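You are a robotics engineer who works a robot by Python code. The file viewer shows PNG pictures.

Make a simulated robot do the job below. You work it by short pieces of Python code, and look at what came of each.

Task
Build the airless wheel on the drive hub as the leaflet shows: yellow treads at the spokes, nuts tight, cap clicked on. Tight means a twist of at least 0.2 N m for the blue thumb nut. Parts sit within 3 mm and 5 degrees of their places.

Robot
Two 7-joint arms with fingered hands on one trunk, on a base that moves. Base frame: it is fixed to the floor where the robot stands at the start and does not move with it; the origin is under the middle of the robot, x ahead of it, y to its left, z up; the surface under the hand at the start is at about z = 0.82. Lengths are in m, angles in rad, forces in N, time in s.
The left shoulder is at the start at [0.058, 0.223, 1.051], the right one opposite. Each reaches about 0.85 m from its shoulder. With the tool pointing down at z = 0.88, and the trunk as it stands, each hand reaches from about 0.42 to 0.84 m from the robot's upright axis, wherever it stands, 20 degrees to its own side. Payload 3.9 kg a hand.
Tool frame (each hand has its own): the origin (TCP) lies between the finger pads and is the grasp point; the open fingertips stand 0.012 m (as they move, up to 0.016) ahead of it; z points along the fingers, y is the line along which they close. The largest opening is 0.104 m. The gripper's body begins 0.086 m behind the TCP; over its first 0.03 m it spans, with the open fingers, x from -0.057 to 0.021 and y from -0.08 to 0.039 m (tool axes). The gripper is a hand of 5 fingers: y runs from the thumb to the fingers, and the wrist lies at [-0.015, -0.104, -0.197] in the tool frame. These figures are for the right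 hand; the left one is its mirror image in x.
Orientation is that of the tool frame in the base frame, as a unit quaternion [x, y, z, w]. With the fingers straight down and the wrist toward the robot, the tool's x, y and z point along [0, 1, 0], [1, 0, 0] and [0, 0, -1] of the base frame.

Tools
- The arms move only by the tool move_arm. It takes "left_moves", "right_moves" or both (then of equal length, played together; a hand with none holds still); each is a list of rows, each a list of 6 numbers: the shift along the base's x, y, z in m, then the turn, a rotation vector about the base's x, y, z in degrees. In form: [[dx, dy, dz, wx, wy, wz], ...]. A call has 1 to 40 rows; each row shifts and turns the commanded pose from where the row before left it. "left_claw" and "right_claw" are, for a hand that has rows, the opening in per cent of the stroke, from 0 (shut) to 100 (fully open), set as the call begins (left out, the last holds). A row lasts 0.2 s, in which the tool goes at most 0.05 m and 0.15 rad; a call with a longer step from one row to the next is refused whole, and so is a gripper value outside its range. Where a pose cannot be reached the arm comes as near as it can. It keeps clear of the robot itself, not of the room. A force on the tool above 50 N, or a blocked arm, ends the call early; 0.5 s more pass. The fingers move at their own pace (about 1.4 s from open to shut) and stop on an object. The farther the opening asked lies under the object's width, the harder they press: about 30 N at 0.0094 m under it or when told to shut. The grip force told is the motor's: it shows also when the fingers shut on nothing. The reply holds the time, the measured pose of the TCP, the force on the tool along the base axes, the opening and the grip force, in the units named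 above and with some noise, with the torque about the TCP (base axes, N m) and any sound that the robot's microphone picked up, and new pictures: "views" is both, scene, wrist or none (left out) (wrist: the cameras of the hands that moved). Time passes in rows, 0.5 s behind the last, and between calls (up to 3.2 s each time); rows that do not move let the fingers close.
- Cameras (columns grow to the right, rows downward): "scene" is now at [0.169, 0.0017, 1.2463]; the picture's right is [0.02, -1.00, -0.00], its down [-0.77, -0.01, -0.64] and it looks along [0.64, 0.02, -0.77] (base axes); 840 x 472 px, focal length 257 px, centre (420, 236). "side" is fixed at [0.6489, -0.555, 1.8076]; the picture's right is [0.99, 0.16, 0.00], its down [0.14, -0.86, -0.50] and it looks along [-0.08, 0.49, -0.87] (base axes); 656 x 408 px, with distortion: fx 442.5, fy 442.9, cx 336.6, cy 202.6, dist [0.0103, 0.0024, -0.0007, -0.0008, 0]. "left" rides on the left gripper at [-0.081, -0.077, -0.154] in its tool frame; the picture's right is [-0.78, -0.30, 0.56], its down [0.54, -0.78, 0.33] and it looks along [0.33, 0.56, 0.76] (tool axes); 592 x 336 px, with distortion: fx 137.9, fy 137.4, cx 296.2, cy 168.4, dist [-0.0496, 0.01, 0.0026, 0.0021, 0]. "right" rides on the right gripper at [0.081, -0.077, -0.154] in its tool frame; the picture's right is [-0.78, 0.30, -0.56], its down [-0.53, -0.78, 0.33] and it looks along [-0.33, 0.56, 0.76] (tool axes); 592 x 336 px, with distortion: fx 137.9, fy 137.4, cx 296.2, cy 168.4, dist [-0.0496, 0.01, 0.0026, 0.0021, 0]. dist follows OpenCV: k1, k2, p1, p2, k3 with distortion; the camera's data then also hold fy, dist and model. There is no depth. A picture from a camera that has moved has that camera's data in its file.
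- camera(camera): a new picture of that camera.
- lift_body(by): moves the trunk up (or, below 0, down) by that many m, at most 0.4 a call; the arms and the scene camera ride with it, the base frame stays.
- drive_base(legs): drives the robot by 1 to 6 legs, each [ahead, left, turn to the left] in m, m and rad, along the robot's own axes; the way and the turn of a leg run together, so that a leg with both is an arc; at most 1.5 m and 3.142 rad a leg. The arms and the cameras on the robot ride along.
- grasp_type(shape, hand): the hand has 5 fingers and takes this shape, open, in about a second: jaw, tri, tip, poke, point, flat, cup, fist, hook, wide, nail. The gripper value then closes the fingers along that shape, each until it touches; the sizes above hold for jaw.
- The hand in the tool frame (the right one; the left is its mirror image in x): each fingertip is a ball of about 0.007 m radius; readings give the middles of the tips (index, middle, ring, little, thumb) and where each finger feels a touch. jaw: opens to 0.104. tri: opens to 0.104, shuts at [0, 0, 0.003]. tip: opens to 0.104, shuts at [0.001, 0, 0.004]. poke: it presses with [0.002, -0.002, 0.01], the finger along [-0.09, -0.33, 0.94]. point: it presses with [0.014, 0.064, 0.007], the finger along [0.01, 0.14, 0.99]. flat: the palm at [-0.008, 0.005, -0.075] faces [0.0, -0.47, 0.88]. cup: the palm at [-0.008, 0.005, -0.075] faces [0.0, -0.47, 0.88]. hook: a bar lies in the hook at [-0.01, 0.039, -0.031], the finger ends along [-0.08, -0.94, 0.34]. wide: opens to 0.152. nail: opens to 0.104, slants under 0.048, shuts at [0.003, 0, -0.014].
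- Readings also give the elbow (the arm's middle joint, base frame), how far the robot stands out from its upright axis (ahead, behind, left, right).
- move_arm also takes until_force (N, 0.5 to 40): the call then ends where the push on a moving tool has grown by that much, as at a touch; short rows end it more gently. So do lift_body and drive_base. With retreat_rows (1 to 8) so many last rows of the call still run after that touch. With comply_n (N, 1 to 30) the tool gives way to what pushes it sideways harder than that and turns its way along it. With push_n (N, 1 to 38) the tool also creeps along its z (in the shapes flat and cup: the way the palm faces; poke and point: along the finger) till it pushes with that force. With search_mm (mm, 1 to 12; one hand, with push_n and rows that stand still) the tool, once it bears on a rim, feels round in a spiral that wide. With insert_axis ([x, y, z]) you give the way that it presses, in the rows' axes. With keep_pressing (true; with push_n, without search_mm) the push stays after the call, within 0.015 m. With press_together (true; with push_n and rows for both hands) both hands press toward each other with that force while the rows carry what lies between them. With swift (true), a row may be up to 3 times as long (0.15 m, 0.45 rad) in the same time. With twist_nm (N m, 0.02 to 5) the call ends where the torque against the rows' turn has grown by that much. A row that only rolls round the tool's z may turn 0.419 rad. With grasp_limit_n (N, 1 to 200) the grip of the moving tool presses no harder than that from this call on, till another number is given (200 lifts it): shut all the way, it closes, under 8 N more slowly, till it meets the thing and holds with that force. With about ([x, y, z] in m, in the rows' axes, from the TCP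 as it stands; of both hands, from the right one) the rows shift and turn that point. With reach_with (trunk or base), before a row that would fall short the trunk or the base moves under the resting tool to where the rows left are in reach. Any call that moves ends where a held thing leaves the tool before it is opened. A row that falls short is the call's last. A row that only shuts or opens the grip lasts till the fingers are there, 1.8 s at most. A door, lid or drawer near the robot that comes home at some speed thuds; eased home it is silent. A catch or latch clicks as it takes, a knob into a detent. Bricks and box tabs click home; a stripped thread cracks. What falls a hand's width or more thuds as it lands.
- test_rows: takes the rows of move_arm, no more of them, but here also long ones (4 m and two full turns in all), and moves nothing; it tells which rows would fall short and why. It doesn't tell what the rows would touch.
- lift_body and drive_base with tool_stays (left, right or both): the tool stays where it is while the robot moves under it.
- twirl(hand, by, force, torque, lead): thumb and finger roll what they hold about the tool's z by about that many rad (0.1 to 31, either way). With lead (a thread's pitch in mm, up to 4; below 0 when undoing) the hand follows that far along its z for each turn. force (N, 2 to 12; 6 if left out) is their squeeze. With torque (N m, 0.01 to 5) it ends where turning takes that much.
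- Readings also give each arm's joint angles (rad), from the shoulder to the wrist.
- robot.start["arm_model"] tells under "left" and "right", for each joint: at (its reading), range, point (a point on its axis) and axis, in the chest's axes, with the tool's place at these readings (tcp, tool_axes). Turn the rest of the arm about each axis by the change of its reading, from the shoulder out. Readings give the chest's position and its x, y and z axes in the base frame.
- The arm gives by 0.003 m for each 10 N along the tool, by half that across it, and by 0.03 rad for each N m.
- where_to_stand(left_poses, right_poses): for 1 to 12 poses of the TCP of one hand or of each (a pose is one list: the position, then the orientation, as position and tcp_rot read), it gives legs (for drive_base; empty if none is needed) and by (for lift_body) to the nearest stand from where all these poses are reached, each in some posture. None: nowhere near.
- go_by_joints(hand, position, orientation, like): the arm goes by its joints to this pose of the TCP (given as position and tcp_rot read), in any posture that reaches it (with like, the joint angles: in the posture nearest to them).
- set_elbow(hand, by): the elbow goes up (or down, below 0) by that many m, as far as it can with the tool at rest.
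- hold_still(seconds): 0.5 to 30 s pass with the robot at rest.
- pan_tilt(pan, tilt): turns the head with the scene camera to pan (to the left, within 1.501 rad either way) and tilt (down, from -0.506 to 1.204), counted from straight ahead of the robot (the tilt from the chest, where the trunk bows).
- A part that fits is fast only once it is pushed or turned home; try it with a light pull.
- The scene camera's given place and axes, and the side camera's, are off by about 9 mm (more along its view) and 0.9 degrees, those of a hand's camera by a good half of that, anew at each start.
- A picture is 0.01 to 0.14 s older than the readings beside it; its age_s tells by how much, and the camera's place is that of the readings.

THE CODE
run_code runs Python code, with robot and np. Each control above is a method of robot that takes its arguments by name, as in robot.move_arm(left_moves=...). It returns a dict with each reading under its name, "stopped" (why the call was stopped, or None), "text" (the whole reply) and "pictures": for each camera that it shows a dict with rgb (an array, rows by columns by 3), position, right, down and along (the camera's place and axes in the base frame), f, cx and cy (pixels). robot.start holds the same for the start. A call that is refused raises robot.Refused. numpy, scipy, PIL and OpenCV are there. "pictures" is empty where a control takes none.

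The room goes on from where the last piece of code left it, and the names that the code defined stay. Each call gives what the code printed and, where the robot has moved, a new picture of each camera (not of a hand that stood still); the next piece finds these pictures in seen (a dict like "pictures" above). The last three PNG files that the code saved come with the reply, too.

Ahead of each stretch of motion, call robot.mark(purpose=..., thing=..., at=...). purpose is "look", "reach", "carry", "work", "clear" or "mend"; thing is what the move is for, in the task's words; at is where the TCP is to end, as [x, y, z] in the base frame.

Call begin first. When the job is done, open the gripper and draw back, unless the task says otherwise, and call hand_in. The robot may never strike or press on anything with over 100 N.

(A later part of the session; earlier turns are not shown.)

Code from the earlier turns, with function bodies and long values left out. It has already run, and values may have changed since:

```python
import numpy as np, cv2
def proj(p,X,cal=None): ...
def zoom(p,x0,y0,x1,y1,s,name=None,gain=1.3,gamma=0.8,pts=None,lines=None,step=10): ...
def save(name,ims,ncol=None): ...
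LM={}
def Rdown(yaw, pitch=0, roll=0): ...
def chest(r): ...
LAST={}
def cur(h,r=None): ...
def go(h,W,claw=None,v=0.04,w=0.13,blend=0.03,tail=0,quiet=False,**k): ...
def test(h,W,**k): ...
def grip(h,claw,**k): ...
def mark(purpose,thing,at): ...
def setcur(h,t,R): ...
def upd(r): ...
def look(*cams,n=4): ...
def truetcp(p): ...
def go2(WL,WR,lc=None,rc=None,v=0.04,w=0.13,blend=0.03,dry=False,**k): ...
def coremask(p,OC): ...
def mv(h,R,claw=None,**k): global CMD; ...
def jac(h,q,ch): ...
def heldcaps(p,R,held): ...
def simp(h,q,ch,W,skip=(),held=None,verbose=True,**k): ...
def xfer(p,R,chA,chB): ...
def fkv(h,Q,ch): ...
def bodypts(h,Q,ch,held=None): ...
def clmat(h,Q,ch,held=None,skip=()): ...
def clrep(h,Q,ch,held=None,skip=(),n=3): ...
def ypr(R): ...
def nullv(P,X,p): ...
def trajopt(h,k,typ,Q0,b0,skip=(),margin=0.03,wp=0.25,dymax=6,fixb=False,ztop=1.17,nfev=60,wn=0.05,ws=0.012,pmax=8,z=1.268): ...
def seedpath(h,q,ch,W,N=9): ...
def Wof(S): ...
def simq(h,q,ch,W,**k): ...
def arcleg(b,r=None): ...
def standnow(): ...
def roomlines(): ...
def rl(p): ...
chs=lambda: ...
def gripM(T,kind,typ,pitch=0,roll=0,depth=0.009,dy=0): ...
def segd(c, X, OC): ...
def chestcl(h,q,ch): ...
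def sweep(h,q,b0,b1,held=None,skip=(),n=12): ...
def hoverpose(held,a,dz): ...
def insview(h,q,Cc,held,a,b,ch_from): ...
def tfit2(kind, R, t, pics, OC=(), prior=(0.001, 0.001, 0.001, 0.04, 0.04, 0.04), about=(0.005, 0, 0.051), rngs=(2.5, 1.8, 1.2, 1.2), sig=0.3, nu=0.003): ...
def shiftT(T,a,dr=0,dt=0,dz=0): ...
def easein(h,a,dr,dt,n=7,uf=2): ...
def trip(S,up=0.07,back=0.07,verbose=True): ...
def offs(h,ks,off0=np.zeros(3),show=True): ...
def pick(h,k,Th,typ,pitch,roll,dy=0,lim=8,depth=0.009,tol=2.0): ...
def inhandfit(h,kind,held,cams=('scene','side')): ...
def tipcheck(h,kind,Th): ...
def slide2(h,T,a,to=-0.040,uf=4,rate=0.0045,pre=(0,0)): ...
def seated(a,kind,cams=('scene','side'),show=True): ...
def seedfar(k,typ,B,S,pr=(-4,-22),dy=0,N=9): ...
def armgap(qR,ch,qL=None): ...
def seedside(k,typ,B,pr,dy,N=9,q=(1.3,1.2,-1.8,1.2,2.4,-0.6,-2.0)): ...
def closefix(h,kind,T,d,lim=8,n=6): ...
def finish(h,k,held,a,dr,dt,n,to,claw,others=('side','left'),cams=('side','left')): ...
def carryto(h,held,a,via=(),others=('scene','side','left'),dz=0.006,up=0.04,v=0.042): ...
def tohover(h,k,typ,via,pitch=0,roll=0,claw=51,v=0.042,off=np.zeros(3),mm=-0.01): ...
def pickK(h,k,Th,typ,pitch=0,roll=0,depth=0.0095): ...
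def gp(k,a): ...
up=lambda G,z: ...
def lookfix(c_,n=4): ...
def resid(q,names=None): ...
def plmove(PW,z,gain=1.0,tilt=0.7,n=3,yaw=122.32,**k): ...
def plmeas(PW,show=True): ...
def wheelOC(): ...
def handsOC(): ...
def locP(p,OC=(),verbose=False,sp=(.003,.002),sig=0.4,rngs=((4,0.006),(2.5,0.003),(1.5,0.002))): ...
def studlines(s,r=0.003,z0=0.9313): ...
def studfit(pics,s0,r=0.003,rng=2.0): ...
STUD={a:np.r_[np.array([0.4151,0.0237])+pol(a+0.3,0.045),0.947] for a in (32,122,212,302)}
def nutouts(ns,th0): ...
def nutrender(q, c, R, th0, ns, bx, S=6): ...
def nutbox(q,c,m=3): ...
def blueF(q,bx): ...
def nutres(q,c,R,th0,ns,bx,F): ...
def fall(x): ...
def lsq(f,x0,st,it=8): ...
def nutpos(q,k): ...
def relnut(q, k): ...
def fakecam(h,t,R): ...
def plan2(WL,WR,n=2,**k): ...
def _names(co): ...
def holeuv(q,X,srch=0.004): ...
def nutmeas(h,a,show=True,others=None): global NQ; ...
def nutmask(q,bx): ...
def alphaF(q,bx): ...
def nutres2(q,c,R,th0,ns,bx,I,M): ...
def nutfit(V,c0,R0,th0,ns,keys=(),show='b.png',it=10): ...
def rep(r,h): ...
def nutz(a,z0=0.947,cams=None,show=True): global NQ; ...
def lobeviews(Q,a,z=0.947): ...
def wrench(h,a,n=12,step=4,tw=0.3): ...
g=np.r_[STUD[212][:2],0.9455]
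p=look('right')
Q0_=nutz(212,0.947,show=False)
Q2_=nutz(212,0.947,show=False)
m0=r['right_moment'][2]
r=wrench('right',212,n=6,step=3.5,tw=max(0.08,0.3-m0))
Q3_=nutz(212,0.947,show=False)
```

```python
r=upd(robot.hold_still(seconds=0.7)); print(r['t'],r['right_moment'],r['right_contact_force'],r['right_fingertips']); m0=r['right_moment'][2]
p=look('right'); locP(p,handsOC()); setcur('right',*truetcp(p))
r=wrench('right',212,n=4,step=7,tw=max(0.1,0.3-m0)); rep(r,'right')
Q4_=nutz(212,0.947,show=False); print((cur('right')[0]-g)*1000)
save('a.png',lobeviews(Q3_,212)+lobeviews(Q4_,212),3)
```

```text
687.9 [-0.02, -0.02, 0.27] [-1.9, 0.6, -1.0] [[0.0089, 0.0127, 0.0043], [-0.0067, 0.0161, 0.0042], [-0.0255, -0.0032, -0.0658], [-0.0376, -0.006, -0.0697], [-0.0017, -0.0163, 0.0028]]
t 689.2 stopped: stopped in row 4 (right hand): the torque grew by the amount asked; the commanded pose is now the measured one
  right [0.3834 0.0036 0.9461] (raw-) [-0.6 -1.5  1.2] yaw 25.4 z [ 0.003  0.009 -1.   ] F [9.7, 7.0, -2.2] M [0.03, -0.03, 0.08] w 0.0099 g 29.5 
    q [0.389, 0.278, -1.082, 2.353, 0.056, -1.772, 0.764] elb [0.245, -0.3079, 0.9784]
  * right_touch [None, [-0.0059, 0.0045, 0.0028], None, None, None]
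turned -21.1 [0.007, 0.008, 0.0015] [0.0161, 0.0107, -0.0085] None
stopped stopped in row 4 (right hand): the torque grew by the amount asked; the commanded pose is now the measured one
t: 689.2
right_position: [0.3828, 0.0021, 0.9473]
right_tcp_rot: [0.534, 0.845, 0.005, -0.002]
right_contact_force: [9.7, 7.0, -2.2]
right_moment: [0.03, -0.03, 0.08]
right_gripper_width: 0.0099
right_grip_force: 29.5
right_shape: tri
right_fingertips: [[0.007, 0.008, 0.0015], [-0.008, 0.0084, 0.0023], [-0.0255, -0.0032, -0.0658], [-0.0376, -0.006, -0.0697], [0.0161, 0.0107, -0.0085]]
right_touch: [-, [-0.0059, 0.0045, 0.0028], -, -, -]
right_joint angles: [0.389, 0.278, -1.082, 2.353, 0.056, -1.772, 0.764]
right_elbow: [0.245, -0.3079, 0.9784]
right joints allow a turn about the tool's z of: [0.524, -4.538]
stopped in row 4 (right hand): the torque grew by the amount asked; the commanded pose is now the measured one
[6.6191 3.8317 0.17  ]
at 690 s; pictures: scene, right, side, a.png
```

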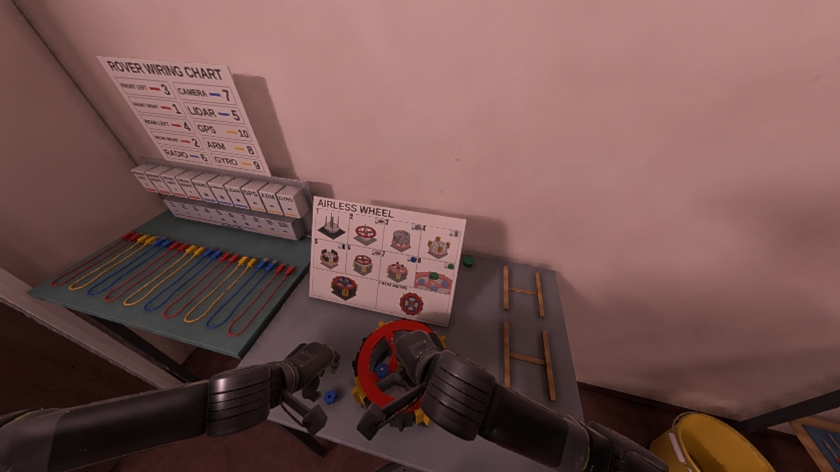

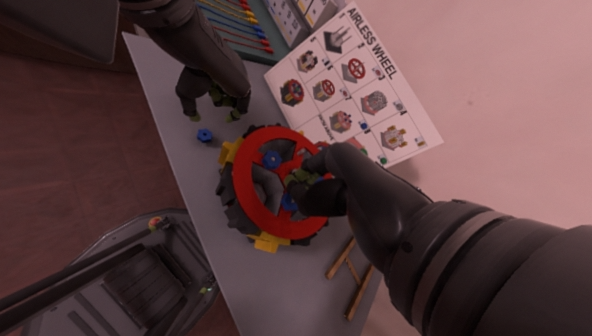

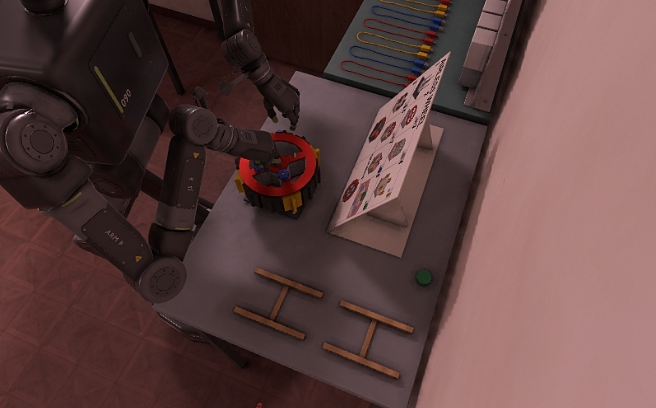

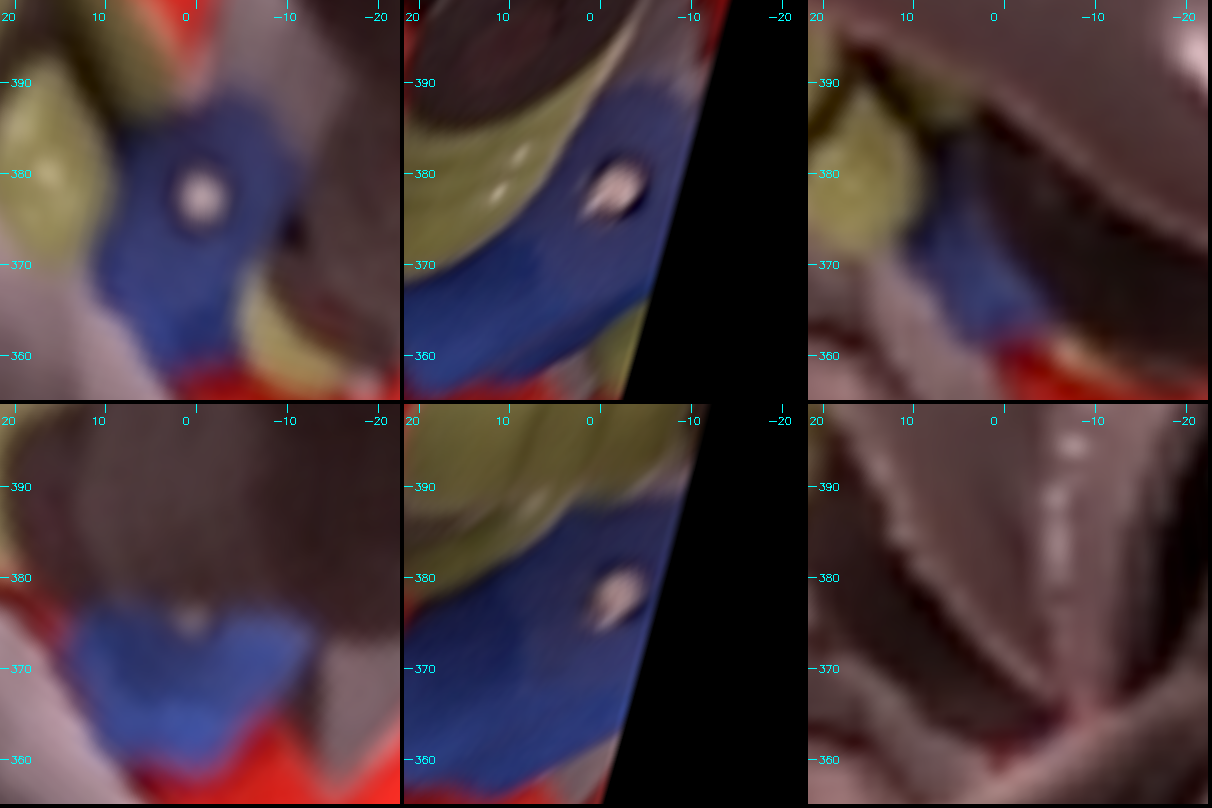

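```python
tR,RR=cur('right'); mark('clear','blue thumb nut',tR+[0.003,0.002,0.026])
r=mv('right',[[0.003,0.002,0.002,0,0,0]]+[[0,0,0.006,0,0,0]]*4,claw=7); print(r['right_fingertips'])
Q5_=nutz(212,0.947,show=False); print((cur('right')[0]-tR)*1000)
save('a.png',lobeviews(Q0_,212)+lobeviews(Q5_,212),3)
g=np.r_[STUD[122][:2],0.9455]
for ps in (70,85,100):
    WR=[(np.r_[STUD[122][:2],0.972],Rdown(ps)),(g,Rdown(ps)),(g,Rdown(ps-30))]
    Q=simq('right',LAST['right_joint angles'],chest(LAST),[cur('right')]+WR); print(ps,Q[-1].round(2),Q[:,3].max().round(2),min(armgap(q,chest(LAST)) for q in Q),min(chestcl('right',q,chest(LAST)) for q in Q)); test('right',WR)
```

```text
t 691.2 stopped: None
  right [0.38   0.0023 0.9732] (raw-) [-0.7 -0.9  0.5] yaw 25.5 z [ 0.001  0.006 -1.   ] F [0.1, 0.0, 0.2] M [-0.03, 0.02, -0.01] w 0.0086 g 0.0 
    q [0.435, 0.225, -1.049, 2.386, 0.096, -1.878, 0.747] elb [0.2611, -0.2965, 0.98]
[[0.0092, 0.0113, 0.0038], [-0.0087, 0.0109, 0.0046], [-0.0247, -0.0062, -0.0558], [-0.0361, -0.0081, -0.0625], [0.0004, -0.0119, 0.0026]]
[-2.8758 -0.3841 26.2313]
70 [ 0.47  0.16 -1.09  2.18  0.2  -1.65  0.58] 2.37 0.042 0.03
every row is in reach
right fingertips at the last pose, as now bent (base frame): [[0.392, 0.075, 0.943], [0.404, 0.061, 0.943], [0.401, 0.037, 1.003], [0.407, 0.028, 1.009], [0.38, 0.053, 0.944]]
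85 [ 0.53  0.23 -1.07  2.16  0.43 -1.53  0.36] 2.37 0.04 0.03
every row is in reach
right fingertips at the last pose, as now bent (base frame): [[0.389, 0.075, 0.943], [0.403, 0.065, 0.943], [0.406, 0.041, 1.003], [0.415, 0.034, 1.009], [0.383, 0.051, 0.944]]
100 [ 0.59  0.27 -1.05  2.11  0.66 -1.43  0.13] 2.37 0.04 0.03
every row is in reach
right fingertips at the last pose, as now bent (base frame): [[0.385, 0.074, 0.943], [0.401, 0.068, 0.943], [0.411, 0.046, 1.003], [0.421, 0.041, 1.009], [0.385, 0.049, 0.944]]
at 691 s; pictures: scene, right, side, a.png
```

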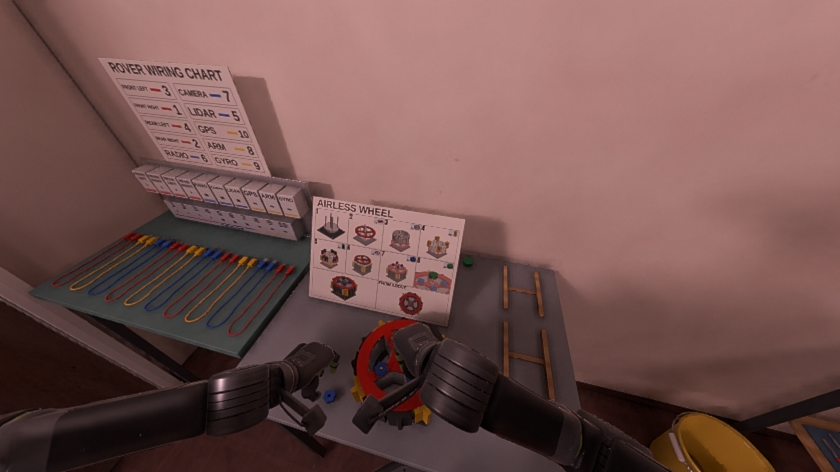

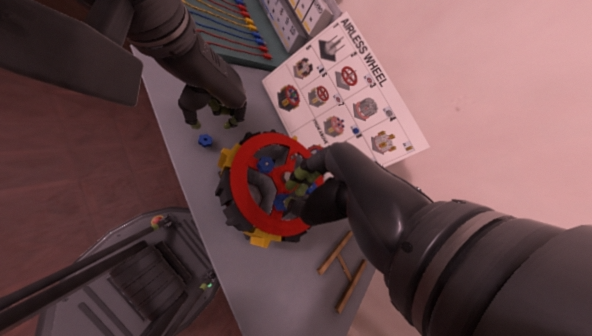

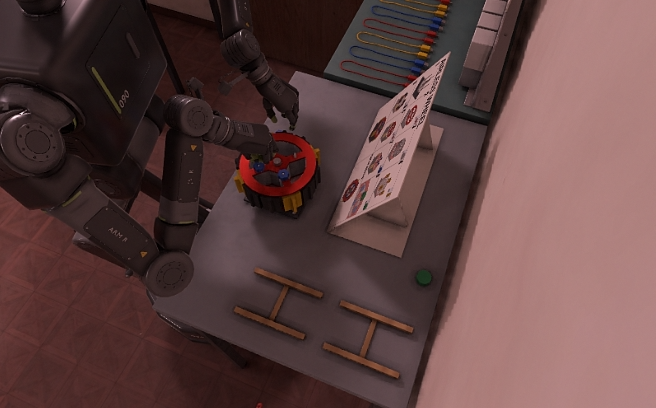

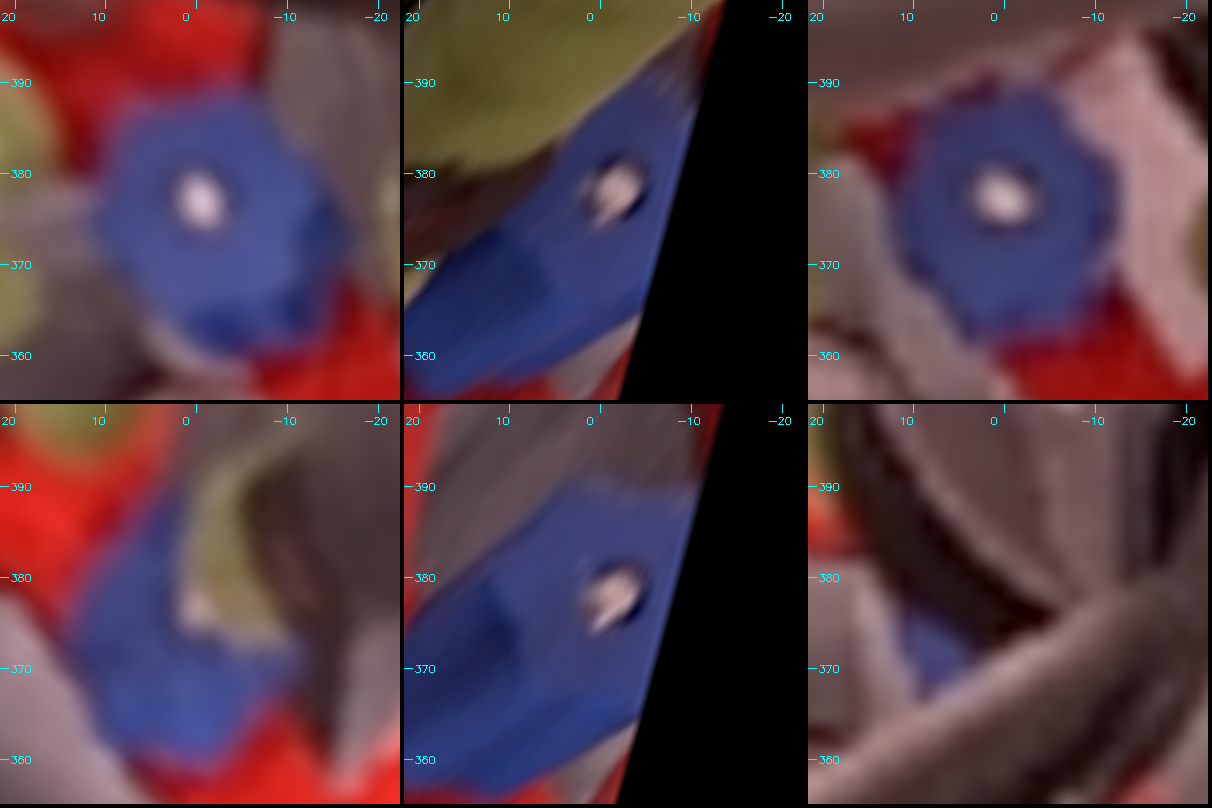

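```python
ims=[]
for Q in (Q0_,Q2_,Q3_,Q4_,Q5_):
    q=Q[1]; ims.append(zoom(q,370,0,430,45,8,gain=2.6))
save('a.png',ims,3); print([k for k in LAST if not k.startswith(('left','right'))])
```

```text
['stopped', 'text', 't', 'trunk travel left (down, up)', 'robot x, y, heading', 'stands out', 'chest position', 'chest axes', 'head pan, tilt', 'arm_model', 'stopped in row 5 (right hand)', 'stopped in row 5 (left hand)', 'stopped in row 24 (left hand)', 'stopped in row 9 (left hand)', 'stopped in row 7 (right hand)', 'stopped in row 6 (right hand)', 'fingers rolled', 'strokes', 'stopped in row 13 (left hand)', 'stopped in row 4 (right hand)']
at 691 s; pictures: a.png
```

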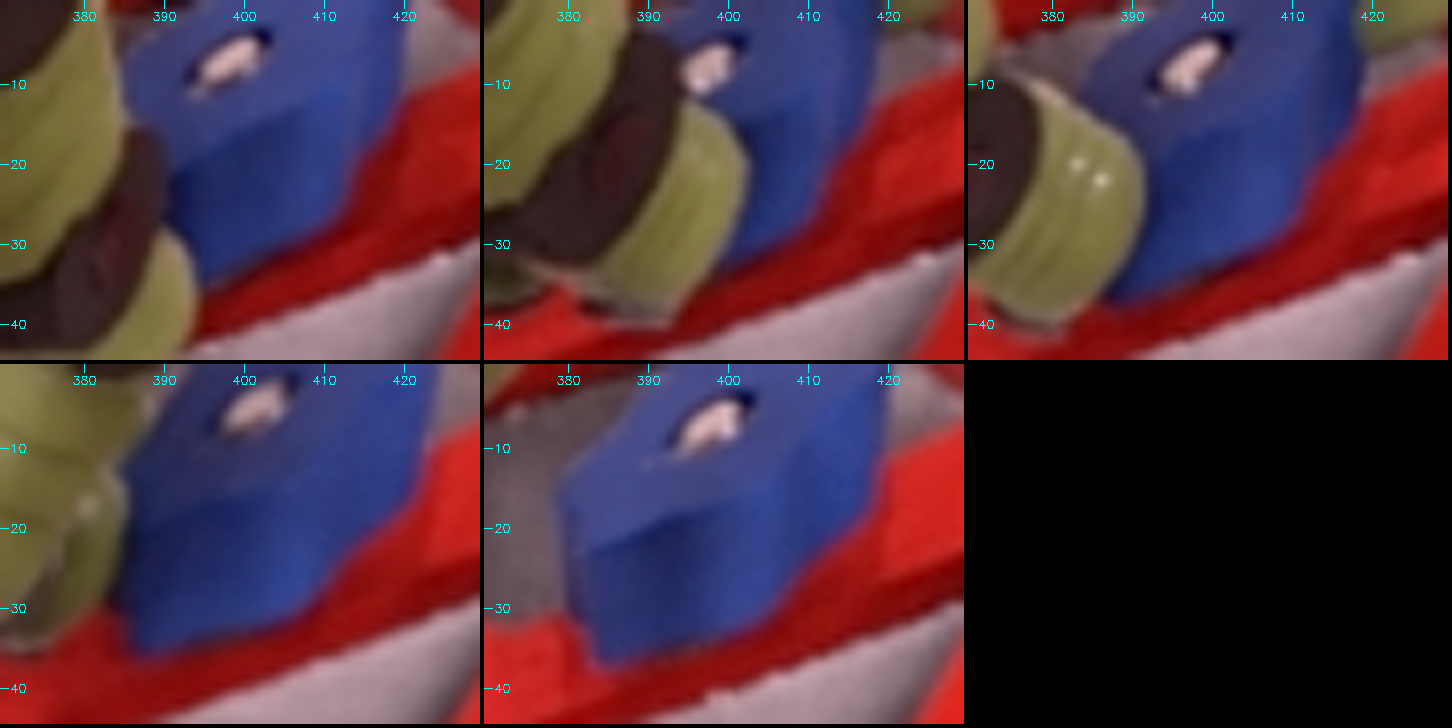

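```python
TIGHT={212:0.27}
g=np.r_[STUD[302][:2],0.9452]
WR=[(np.r_[STUD[302][:2],0.971],Rdown(80)),(g,Rdown(85))]
test('right',WR+[(g,Rdown(15))])
mark('reach','blue thumb nut',g)
r=go('right',WR,claw=35,v=0.014,blend=0.008); print(r['right_fingertips'])
Q0_=nutz(302,0.947,show=False); print((cur('right')[0]-g)*1000)
save('a.png',lobeviews(Q0_,302),3)
```

```text
every row is in reach
right fingertips at the last pose, as now bent (base frame): [[0.446, -0.003, 0.943], [0.45, -0.021, 0.943], [0.437, -0.041, 1.003], [0.439, -0.052, 1.009], [0.426, -0.018, 0.944]]
t 693.8 stopped: None
  right [ 0.4375 -0.0141  0.9452] (raw-) [ 1.1 -0.3  0.7] yaw 84.9 z [-0.008 -0.001 -1.   ] F [0.3, 0.0, -0.5] M [-0.01, -0.02, -0.01] w 0.0363 g 0.1 
    q [0.644, 0.464, -0.895, 2.011, 1.082, -1.367, -0.34] elb [0.3029, -0.3716, 1.0386]
    err mm [-1.669   0.2415  0.0295] deg [-0.06  0.43 -0.11] rows 11
[[0.0092, 0.0252, 0.004], [-0.0096, 0.0252, 0.0036], [-0.0248, -0.0066, -0.0549], [-0.0361, -0.0081, -0.0625], [0.0, -0.0263, 0.0037]]
[-0.827   1.8109 -0.433 ]
at 694 s; pictures: scene, right, side, a.png
```

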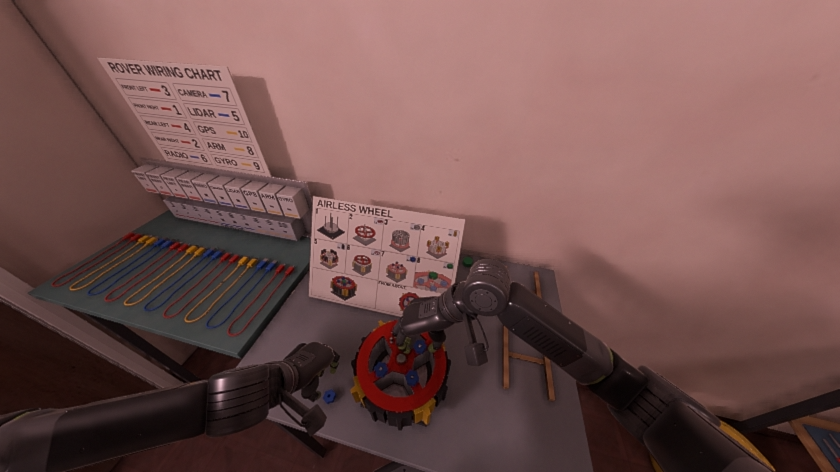

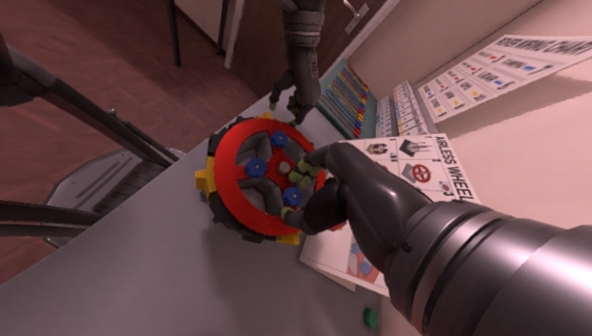

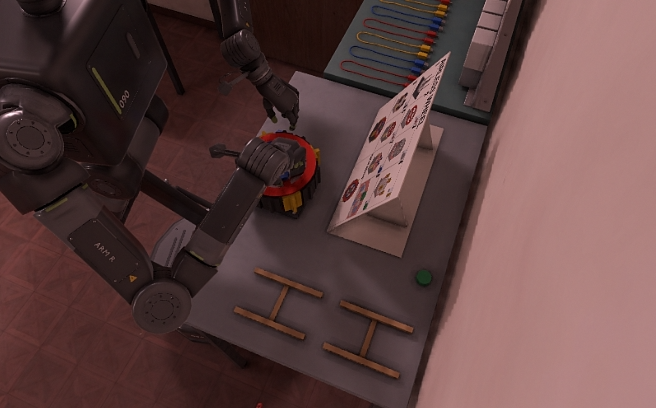

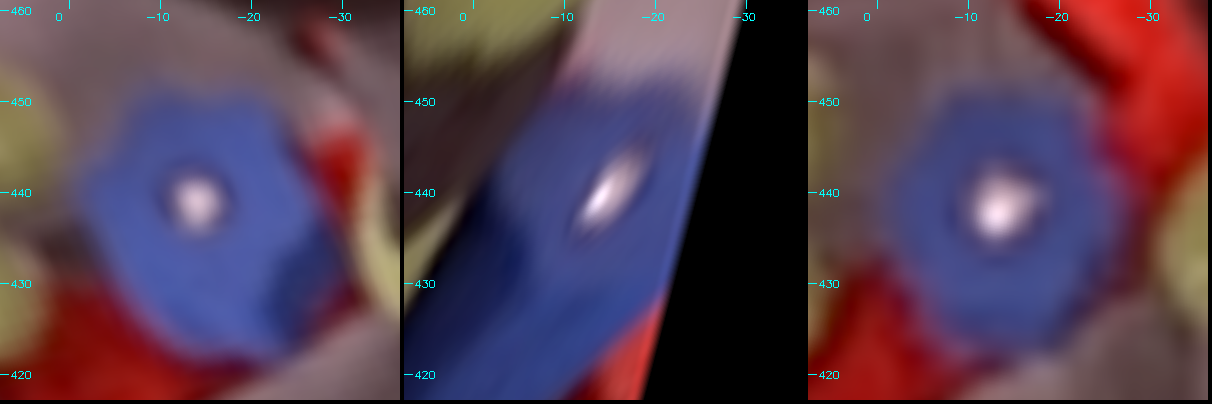

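```python
def torq(h,n=2):
    M=[LAST[h+'_moment'][2]]
    for _ in range(n): r=upd(robot.hold_still(seconds=0.5)); M.append(r[h+'_moment'][2])
    print('Mz',M,'F',r[h+'_contact_force'],'tips',[r[h+'_fingertips'][i] for i in(0,1,4)]); return M
mark('work','blue thumb nut',g)
r=mv('right',[[0]*6]*4,claw=0,grasp_limit_n=28)
p=look('right'); locP(p,handsOC()); setcur('right',*truetcp(p))
r=wrench('right',302,n=16,step=4,tw=0.26)
if r['stopped']: M=torq('right')
Q2_=nutz(302,0.947,show=False); print((cur('right')[0]-g)*1000)
save('a.png',lobeviews(Q0_,302)+lobeviews(Q2_,302),3)
```

```text
t 695.7 stopped: None
  right [ 0.4358 -0.0157  0.9461] (raw-) [ 0.3 -1.1  0.9] yaw 84.8 z [-0.007 -0.002 -1.   ] F [-1.5, 0.0, -0.2] M [0.04, 0.02, 0.03] w 0.0169 g 19.7 
    q [0.644, 0.466, -0.895, 2.012, 1.08, -1.367, -0.34] elb [0.3029, -0.3716, 1.0386]
  * right_mean force [-0.6, 0.26, 0.19]
  * right_touch [[0.0059, 0.0089, 0.0039], [-0.0075, 0.0115, 0.0031], None, None, [-0.0014, -0.0127, 0.0031]]
t 700.8 stopped: None
  right [ 0.4378 -0.0121  0.9453] (raw-) [-0.6 -0.8  0.5] yaw 21.4 z [-0.005  0.01  -1.   ] F [-4.4, 4.3, -2.3] M [0.04, -0.06, 0.21] w 0.0143 g 28.1 
    q [0.417, 0.269, -0.925, 2.229, 0.138, -1.714, 0.696] elb [0.257, -0.3095, 0.9806]
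  * right_touch [[0.0062, 0.0086, 0.003], [-0.0097, 0.0122, 0.0038], None, None, [-0.0031, -0.0125, 0.0018]]
turned -63.4 [0.0099, 0.011, 0.0028] [-0.0031, -0.0165, 0.0017] None
[-1.1894  2.7374 -0.6039]
at 701 s; pictures: scene, right, side, a.png
```

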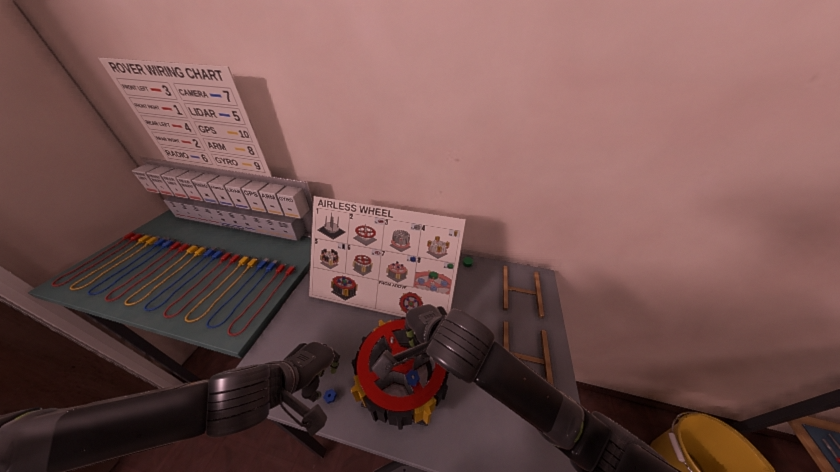

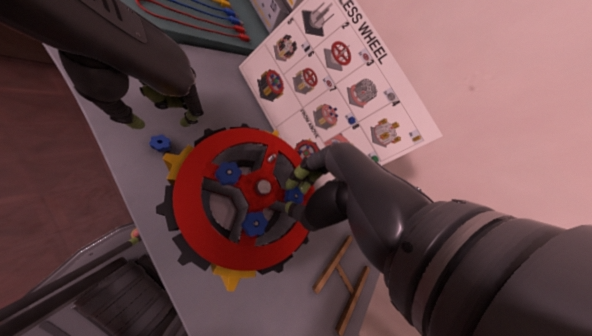

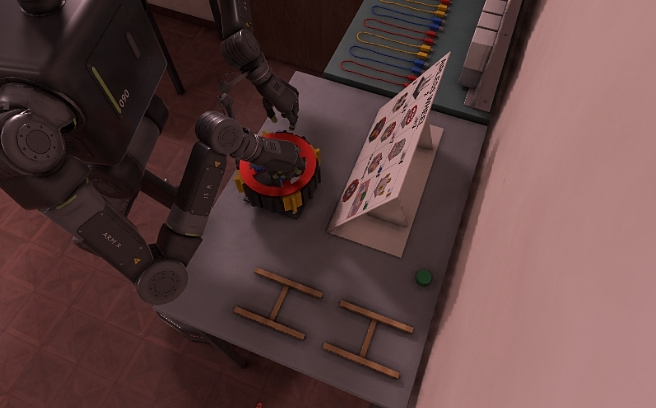

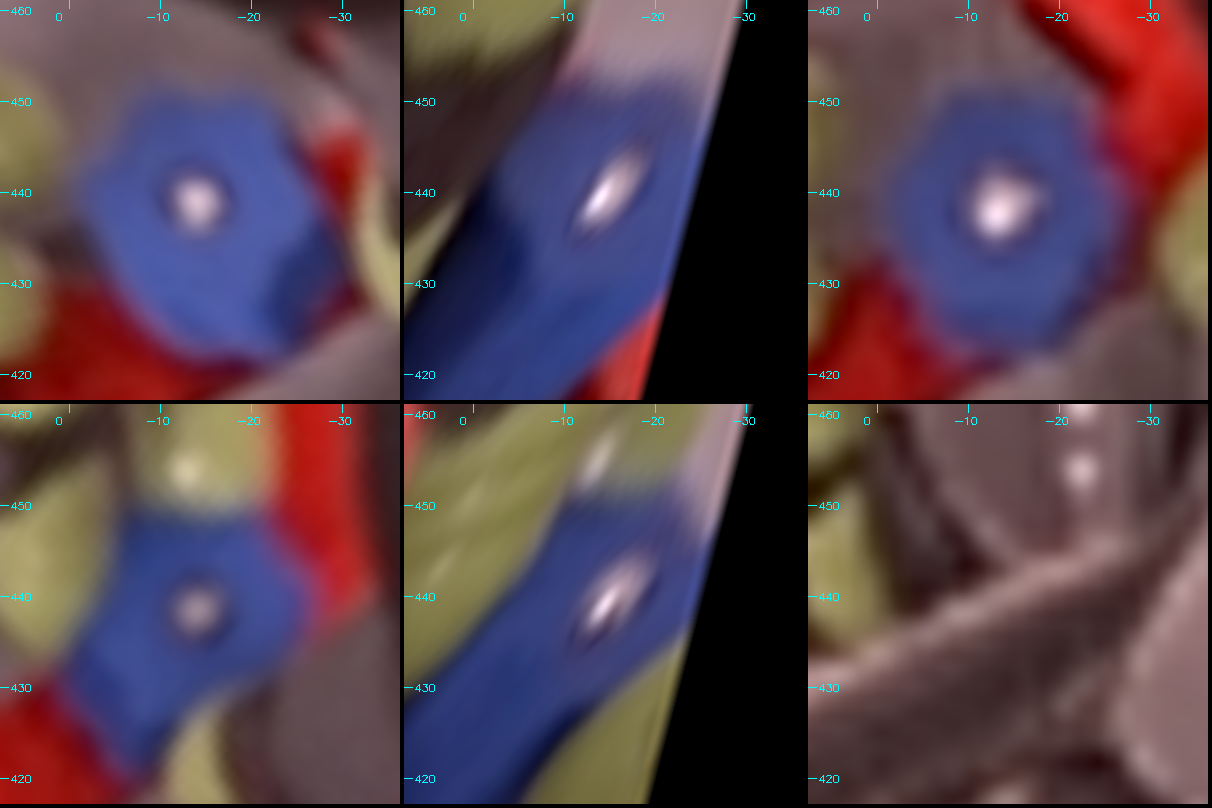

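```python
M=torq('right',2); m0=np.mean(M)
if m0<0.255:
    r=wrench('right',302,n=5,step=3,tw=max(0.05,0.29-m0)); M=torq('right',2)
Q3_=nutz(302,0.947,show=False); print((cur('right')[0]-g)*1000)
save('a.png',lobeviews(Q2_,302)+lobeviews(Q3_,302),3)
save('b.png',[zoom(Q[1],320,0,375,40,9,gain=2.6) for Q in (Q0_,Q2_,Q3_)])
```

```text
Mz [0.21, 0.24, 0.24] F [-5.0, 4.7, -2.3] tips [[0.0084, 0.0115, 0.0027], [-0.0121, 0.0142, 0.0029], [-0.0009, -0.0168, 0.002]]
t 703.4 stopped: stopped in row 4 (right hand): the torque grew by the amount asked; the commanded pose is now the measured one
  right [ 0.4379 -0.0114  0.9456] (raw-) [-0.4 -1.1  0.2] yaw 11.1 z [-0.002  0.017 -1.   ] F [-1.8, 2.2, 0.7] M [0.06, -0.02, 0.23] w 0.0149 g 28.1 
    q [0.393, 0.202, -0.948, 2.215, -0.009, -1.805, 0.817] elb [0.2505, -0.2884, 0.9752]
  * right_touch [[0.0042, 0.009, 0.0036], [-0.0107, 0.0119, 0.0048], None, None, [-0.0029, -0.0122, 0.0025]]
turned -10.2 [0.0084, 0.0115, 0.0027] [-0.003, -0.0155, 0.0015] None
Mz [0.23, 0.15, 0.16] F [-0.7, -2.1, -0.6] tips [[0.0101, 0.0106, 0.0028], [-0.0087, 0.0161, 0.0041], [-0.0025, -0.0173, 0.0025]]
[-0.0839  2.3608 -0.766 ]
at 704 s; pictures: scene, right, side, a.png, b.png
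```

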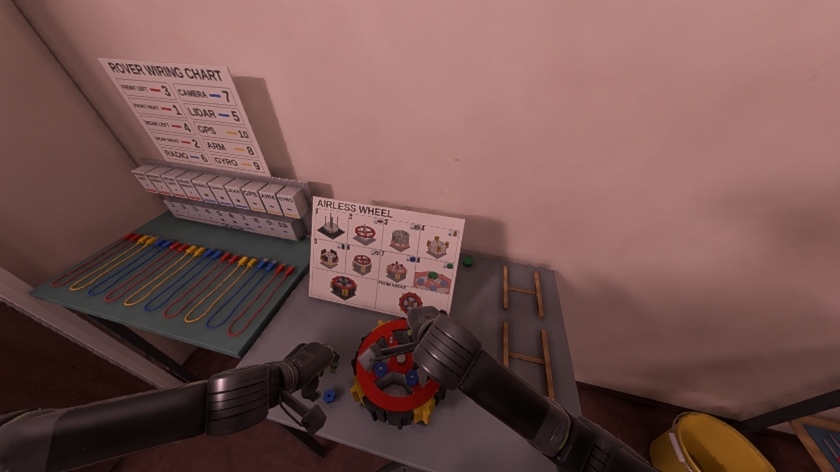

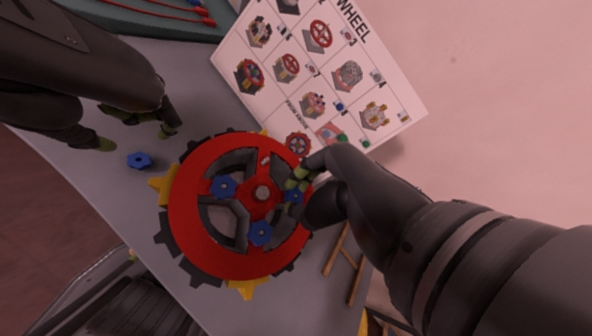

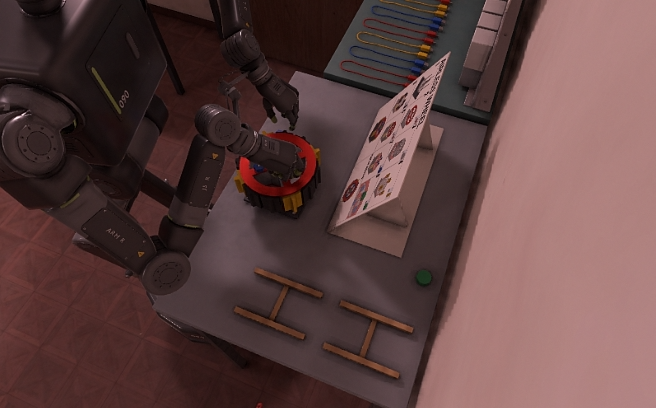

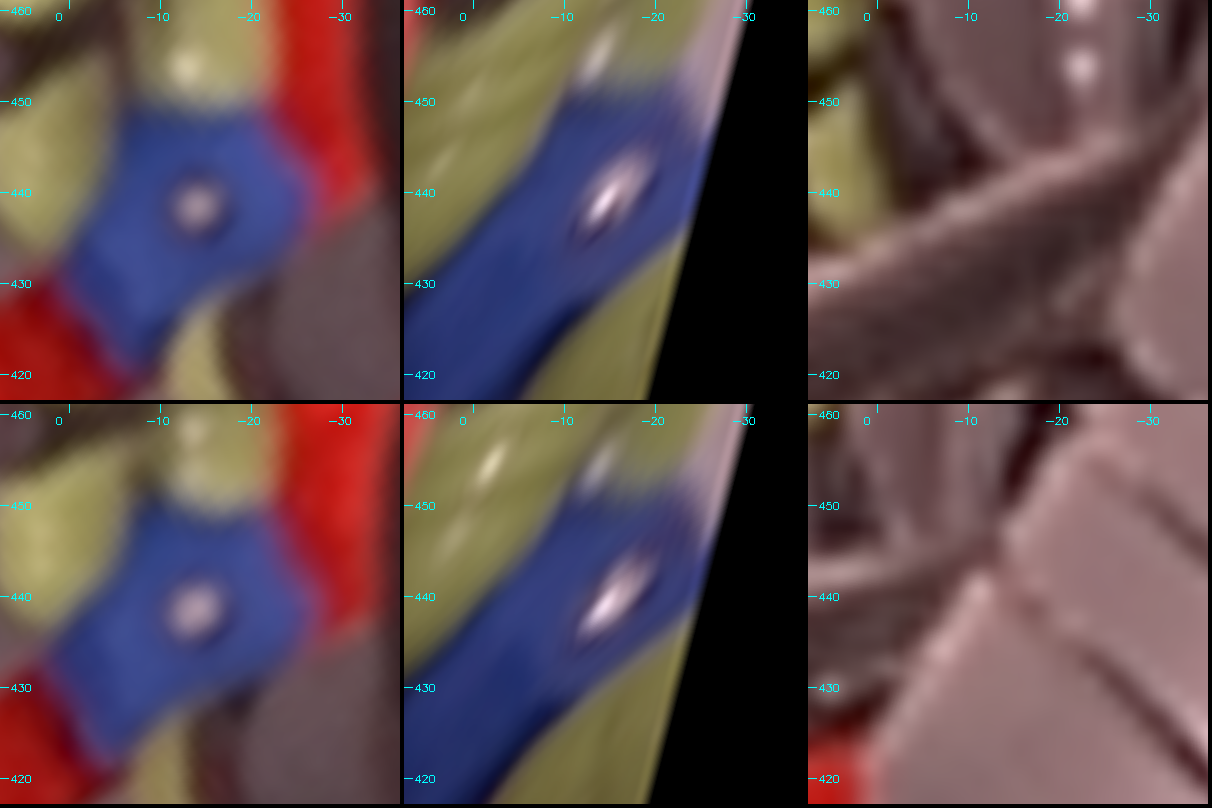

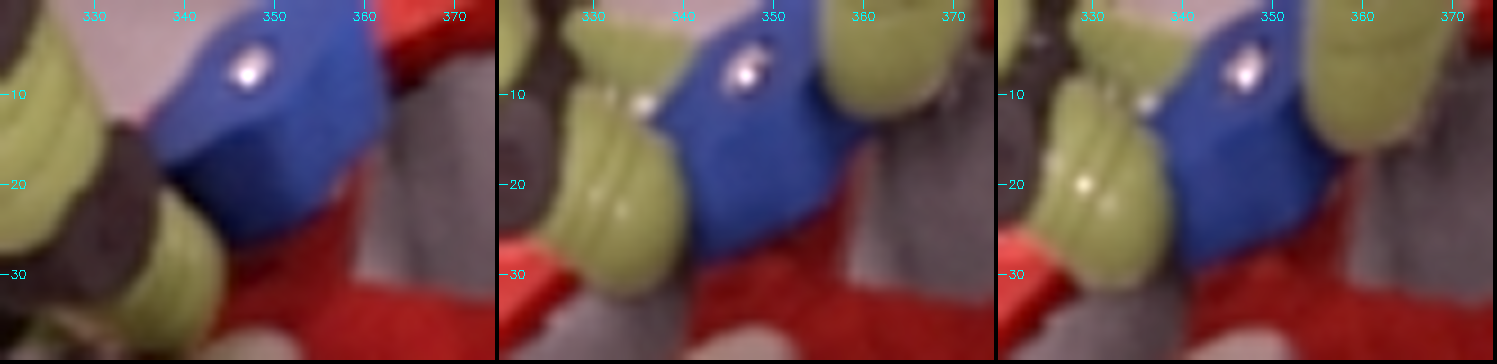

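```python
TIGHT[302]=0.26
tR,RR=cur('right'); mark('clear','blue thumb nut',tR+[0,0,0.03])
r=mv('right',[[0]*6]*2,claw=36); print(r['right_fingertips'])
Q=nutz(302,0.947,show=False); tR,RR=cur('right'); tL,RL=cur('left')
gB=np.r_[nutpos(Q[1],'nB')[:2],0.835]; print(gB,tR,tL)
WR=[(tR+[0,0,0.04],Rdown(13)),(np.r_[0.50,-0.13,0.985],Rdown(45))]
WL=[(gB+[0,0,0.022],Rdown(-20)),(gB+[0,0,0.001],Rdown(-20))]
plan2(WL,WR,blend=0.015,v=0.025); go2(WL,WR,blend=0.015,v=0.025,dry=True)
q=fakecam('right',*WR[-1]); print(q['tfix'],proj(q,np.array([STUD[32],STUD[32]+[0,0,0.022],STUD[122]])))
```

```text
t 706.2 stopped: None
  right [ 0.4387 -0.0109  0.9452] (raw-) [-0.4 -0.8  0.4] yaw 11.1 z [-0.004  0.013 -1.   ] F [0.5, -0.3, -0.1] M [-0.02, 0.0, 0.01] w 0.0381 g 0.0 
    q [0.396, 0.199, -0.948, 2.213, -0.01, -1.812, 0.815] elb [0.2506, -0.2852, 0.9754]
  * right_mean force [0.02, -0.9, -0.25]
[[0.0074, 0.0247, 0.0036], [-0.0096, 0.0253, 0.0035], [-0.0249, -0.0071, -0.0565], [-0.0364, -0.0083, -0.0618], [0.0001, -0.027, 0.0031]]
[0.3727 0.1821 0.835 ] [ 0.4389 -0.0107  0.9448] [0.3872 0.1853 0.8773]
[0.431 0.085 0.945] ypr [11.  0.  1.] [ 0.4   0.2  -0.95  2.2  -0.01 -1.81  0.81] [(-18, 'wheel', 'thumb2'), (2, 'wheel', 'index2')]
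[0.431 0.085 0.954] ypr [12.  0.  0.] [ 0.42  0.19 -0.94  2.22  0.   -1.84  0.8 ] [(-9, 'wheel', 'thumb2'), (2, 'wheel', 'index2')]
[0.431 0.085 0.973] ypr [13.  0.  0.] [ 0.45  0.17 -0.92  2.24  0.03 -1.9   0.78] [(10, 'wheel', 'thumb2'), (14, 'wheel', 'index2')]
[0.442 0.071 0.985] ypr [17.  0.  0.] [ 0.48  0.22 -0.85  2.27  0.15 -1.87  0.69] [(23, 'wheel', 'thumb2'), (31, 'wheel', 'index2')]
[0.457 0.053 0.985] ypr [23.  0.  0.] [ 0.48  0.3  -0.78  2.28  0.29 -1.79  0.59] [(38, 'wheel', 'thumb2'), (43, 'wheel', 'index2')]
[0.473 0.035 0.985] ypr [29.  0.  0.] [ 0.48  0.39 -0.7   2.27  0.43 -1.7   0.48] [(42, 'wheel', 'thumb2'), (43, 'wheel', 'index2')]
[0.488 0.017 0.985] ypr [34.  0.  0.] [ 0.48  0.47 -0.63  2.24  0.57 -1.62  0.36] [(48, 'wheel', 'index2'), (50, 'wheel', 'thumb2')]
[ 0.502 -0.001  0.985] ypr [40.  0.  0.] [ 0.48  0.53 -0.58  2.2   0.7  -1.54  0.24] [(58, 'wheel', 'index2'), (65, 'wheel', 'thumb2')]
[ 0.512 -0.012  0.985] ypr [43.  0.  0.] [ 0.49  0.57 -0.55  2.17  0.79 -1.5   0.14] [(66, 'wheel', 'index2'), (78, 'wheel', 'thumb2')]
[ 0.516 -0.018  0.985] ypr [45.  0.  0.] [ 0.49  0.59 -0.53  2.15  0.83 -1.49  0.1 ] [(71, 'wheel', 'index2'), (85, 'wheel', 'thumb2')]
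chest 0.048
[0.337 0.265 0.877] ypr [-19.  -1.   1.] [ 0.52  1.17 -1.28  2.39  0.24 -1.05  1.08] [(23, 'wheel', 'index'), (25, 'wheel', 'index2')]
[0.333 0.263 0.871] ypr [-20.  -1.   0.] [ 0.5   1.17 -1.29  2.38  0.2  -1.03  1.1 ] [(21, 'wheel', 'index'), (23, 'wheel', 'index2')]
[0.326 0.26  0.856] ypr [-20.  -0.   0.] [ 0.45  1.16 -1.31  2.36  0.12 -0.99  1.13] [(19, 'wheel', 'index'), (21, 'wheel', 'index2')]
[0.324 0.259 0.843] ypr [-20.  -0.   0.] [ 0.42  1.15 -1.32  2.33  0.07 -0.97  1.15] [(15, 'table', 'thumb2'), (16, 'table', 'index2')]
[0.324 0.259 0.836] ypr [-20.   0.  -0.] [ 0.41  1.14 -1.32  2.31  0.06 -0.95  1.15] [(8, 'table', 'thumb2'), (9, 'table', 'index2')]
chest 0.056
hand gap [0.071 0.076 0.084 0.097 0.12  0.12  0.157 0.157 0.182 0.218 0.218 0.245 0.264 0.267 0.276]
every row is in reach
left fingertips at the last pose, as now bent (base frame): [[0.397, 0.172, 0.832], [0.372, 0.19, 0.884], [0.374, 0.206, 0.892], [0.376, 0.217, 0.899], [0.347, 0.19, 0.834]]
right fingertips at the last pose, as now bent (base frame): [[0.511, -0.107, 0.982], [0.524, -0.119, 0.982], [0.512, -0.153, 1.042], [0.519, -0.162, 1.048], [0.48, -0.15, 0.983]]
[ 0.3886 -0.1288  1.1404] [[222.3271  99.8677]
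 [224.5861  89.4769]
 [171.921   86.5976]]
at 706 s; pictures: scene, right, side
```

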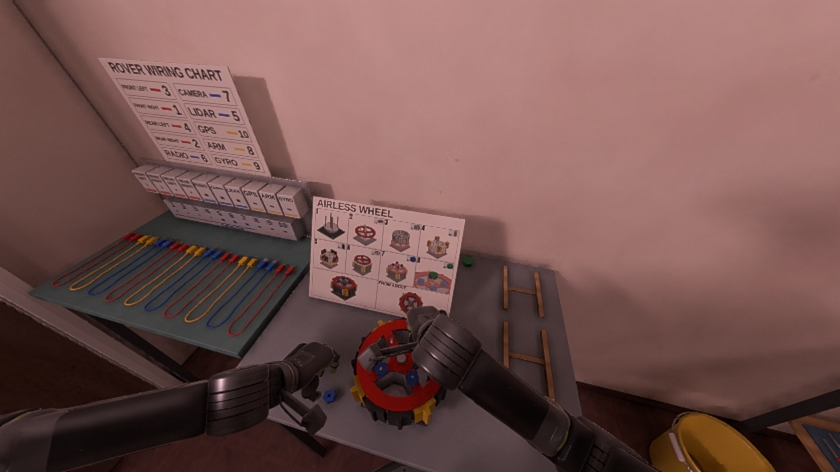

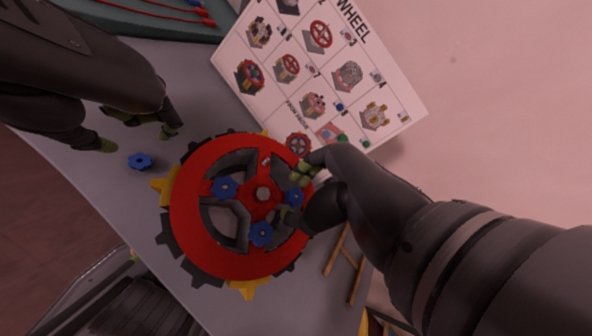

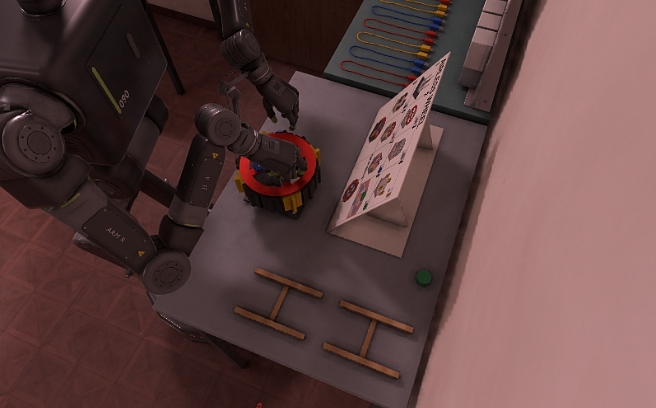

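```python
WR=[(tR+[0,0,0.04],Rdown(13)),(np.r_[0.50,-0.13,0.975],Rdown(50))]
mark('reach','blue thumb nut',gB)
r=go2(WL,WR,blend=0.015,v=0.025)
l_=look('left'); locP(l_,handsOC(),True); setcur('left',*truetcp(l_)); e=relnut(l_,'nB'); print(e,truetcp(l_)[0])
save('a.png',[zoom(l_,*(proj(l_,LM['nB'])-32),*(proj(l_,LM['nB'])+32),10,gain=2)])
```

```text
t 708.5 stopped: None
  left [0.3734 0.1785 0.8359] (raw-) [-0.1  0.8  0.1] yaw -20.2 z [ 0.002  0.006 -1.   ] F [-0.3, 0.4, -0.6] M [0.01, 0.04, 0.01] w 0.037 g 0.1 
    q [0.401, 1.134, -1.319, 2.318, 0.042, -0.965, 1.148] elb [0.1709, 0.496, 1.1254]
  right [ 0.5019 -0.1318  0.9759] (raw-) [ 0.7 -0.9  0.9] yaw 49.9 z [-0.006 -0.002 -1.   ] F [0.1, 0.6, -0.8] M [0.03, 0.01, -0.01] w 0.0381 g 0.0 
    q [0.532, 0.665, -0.602, 2.114, 0.927, -1.396, 0.04] elb [0.2641, -0.4304, 1.0515]
    err left [ 0.6855 -3.6059 -0.0856] [ 0.36 -0.11 -0.19]
    err right [ 1.9242 -1.8041  0.9174] [-0.12  0.37 -0.09]
locP left ['nB'] edges 69 med 0.35 [ 0.7  1.3 -4.  -2.6  2.4 -0.1]
[ 1.4 -0.  -0.4] [0.3733 0.1816 0.8365]
at 708 s; pictures: scene, right, left, side, a.png
```

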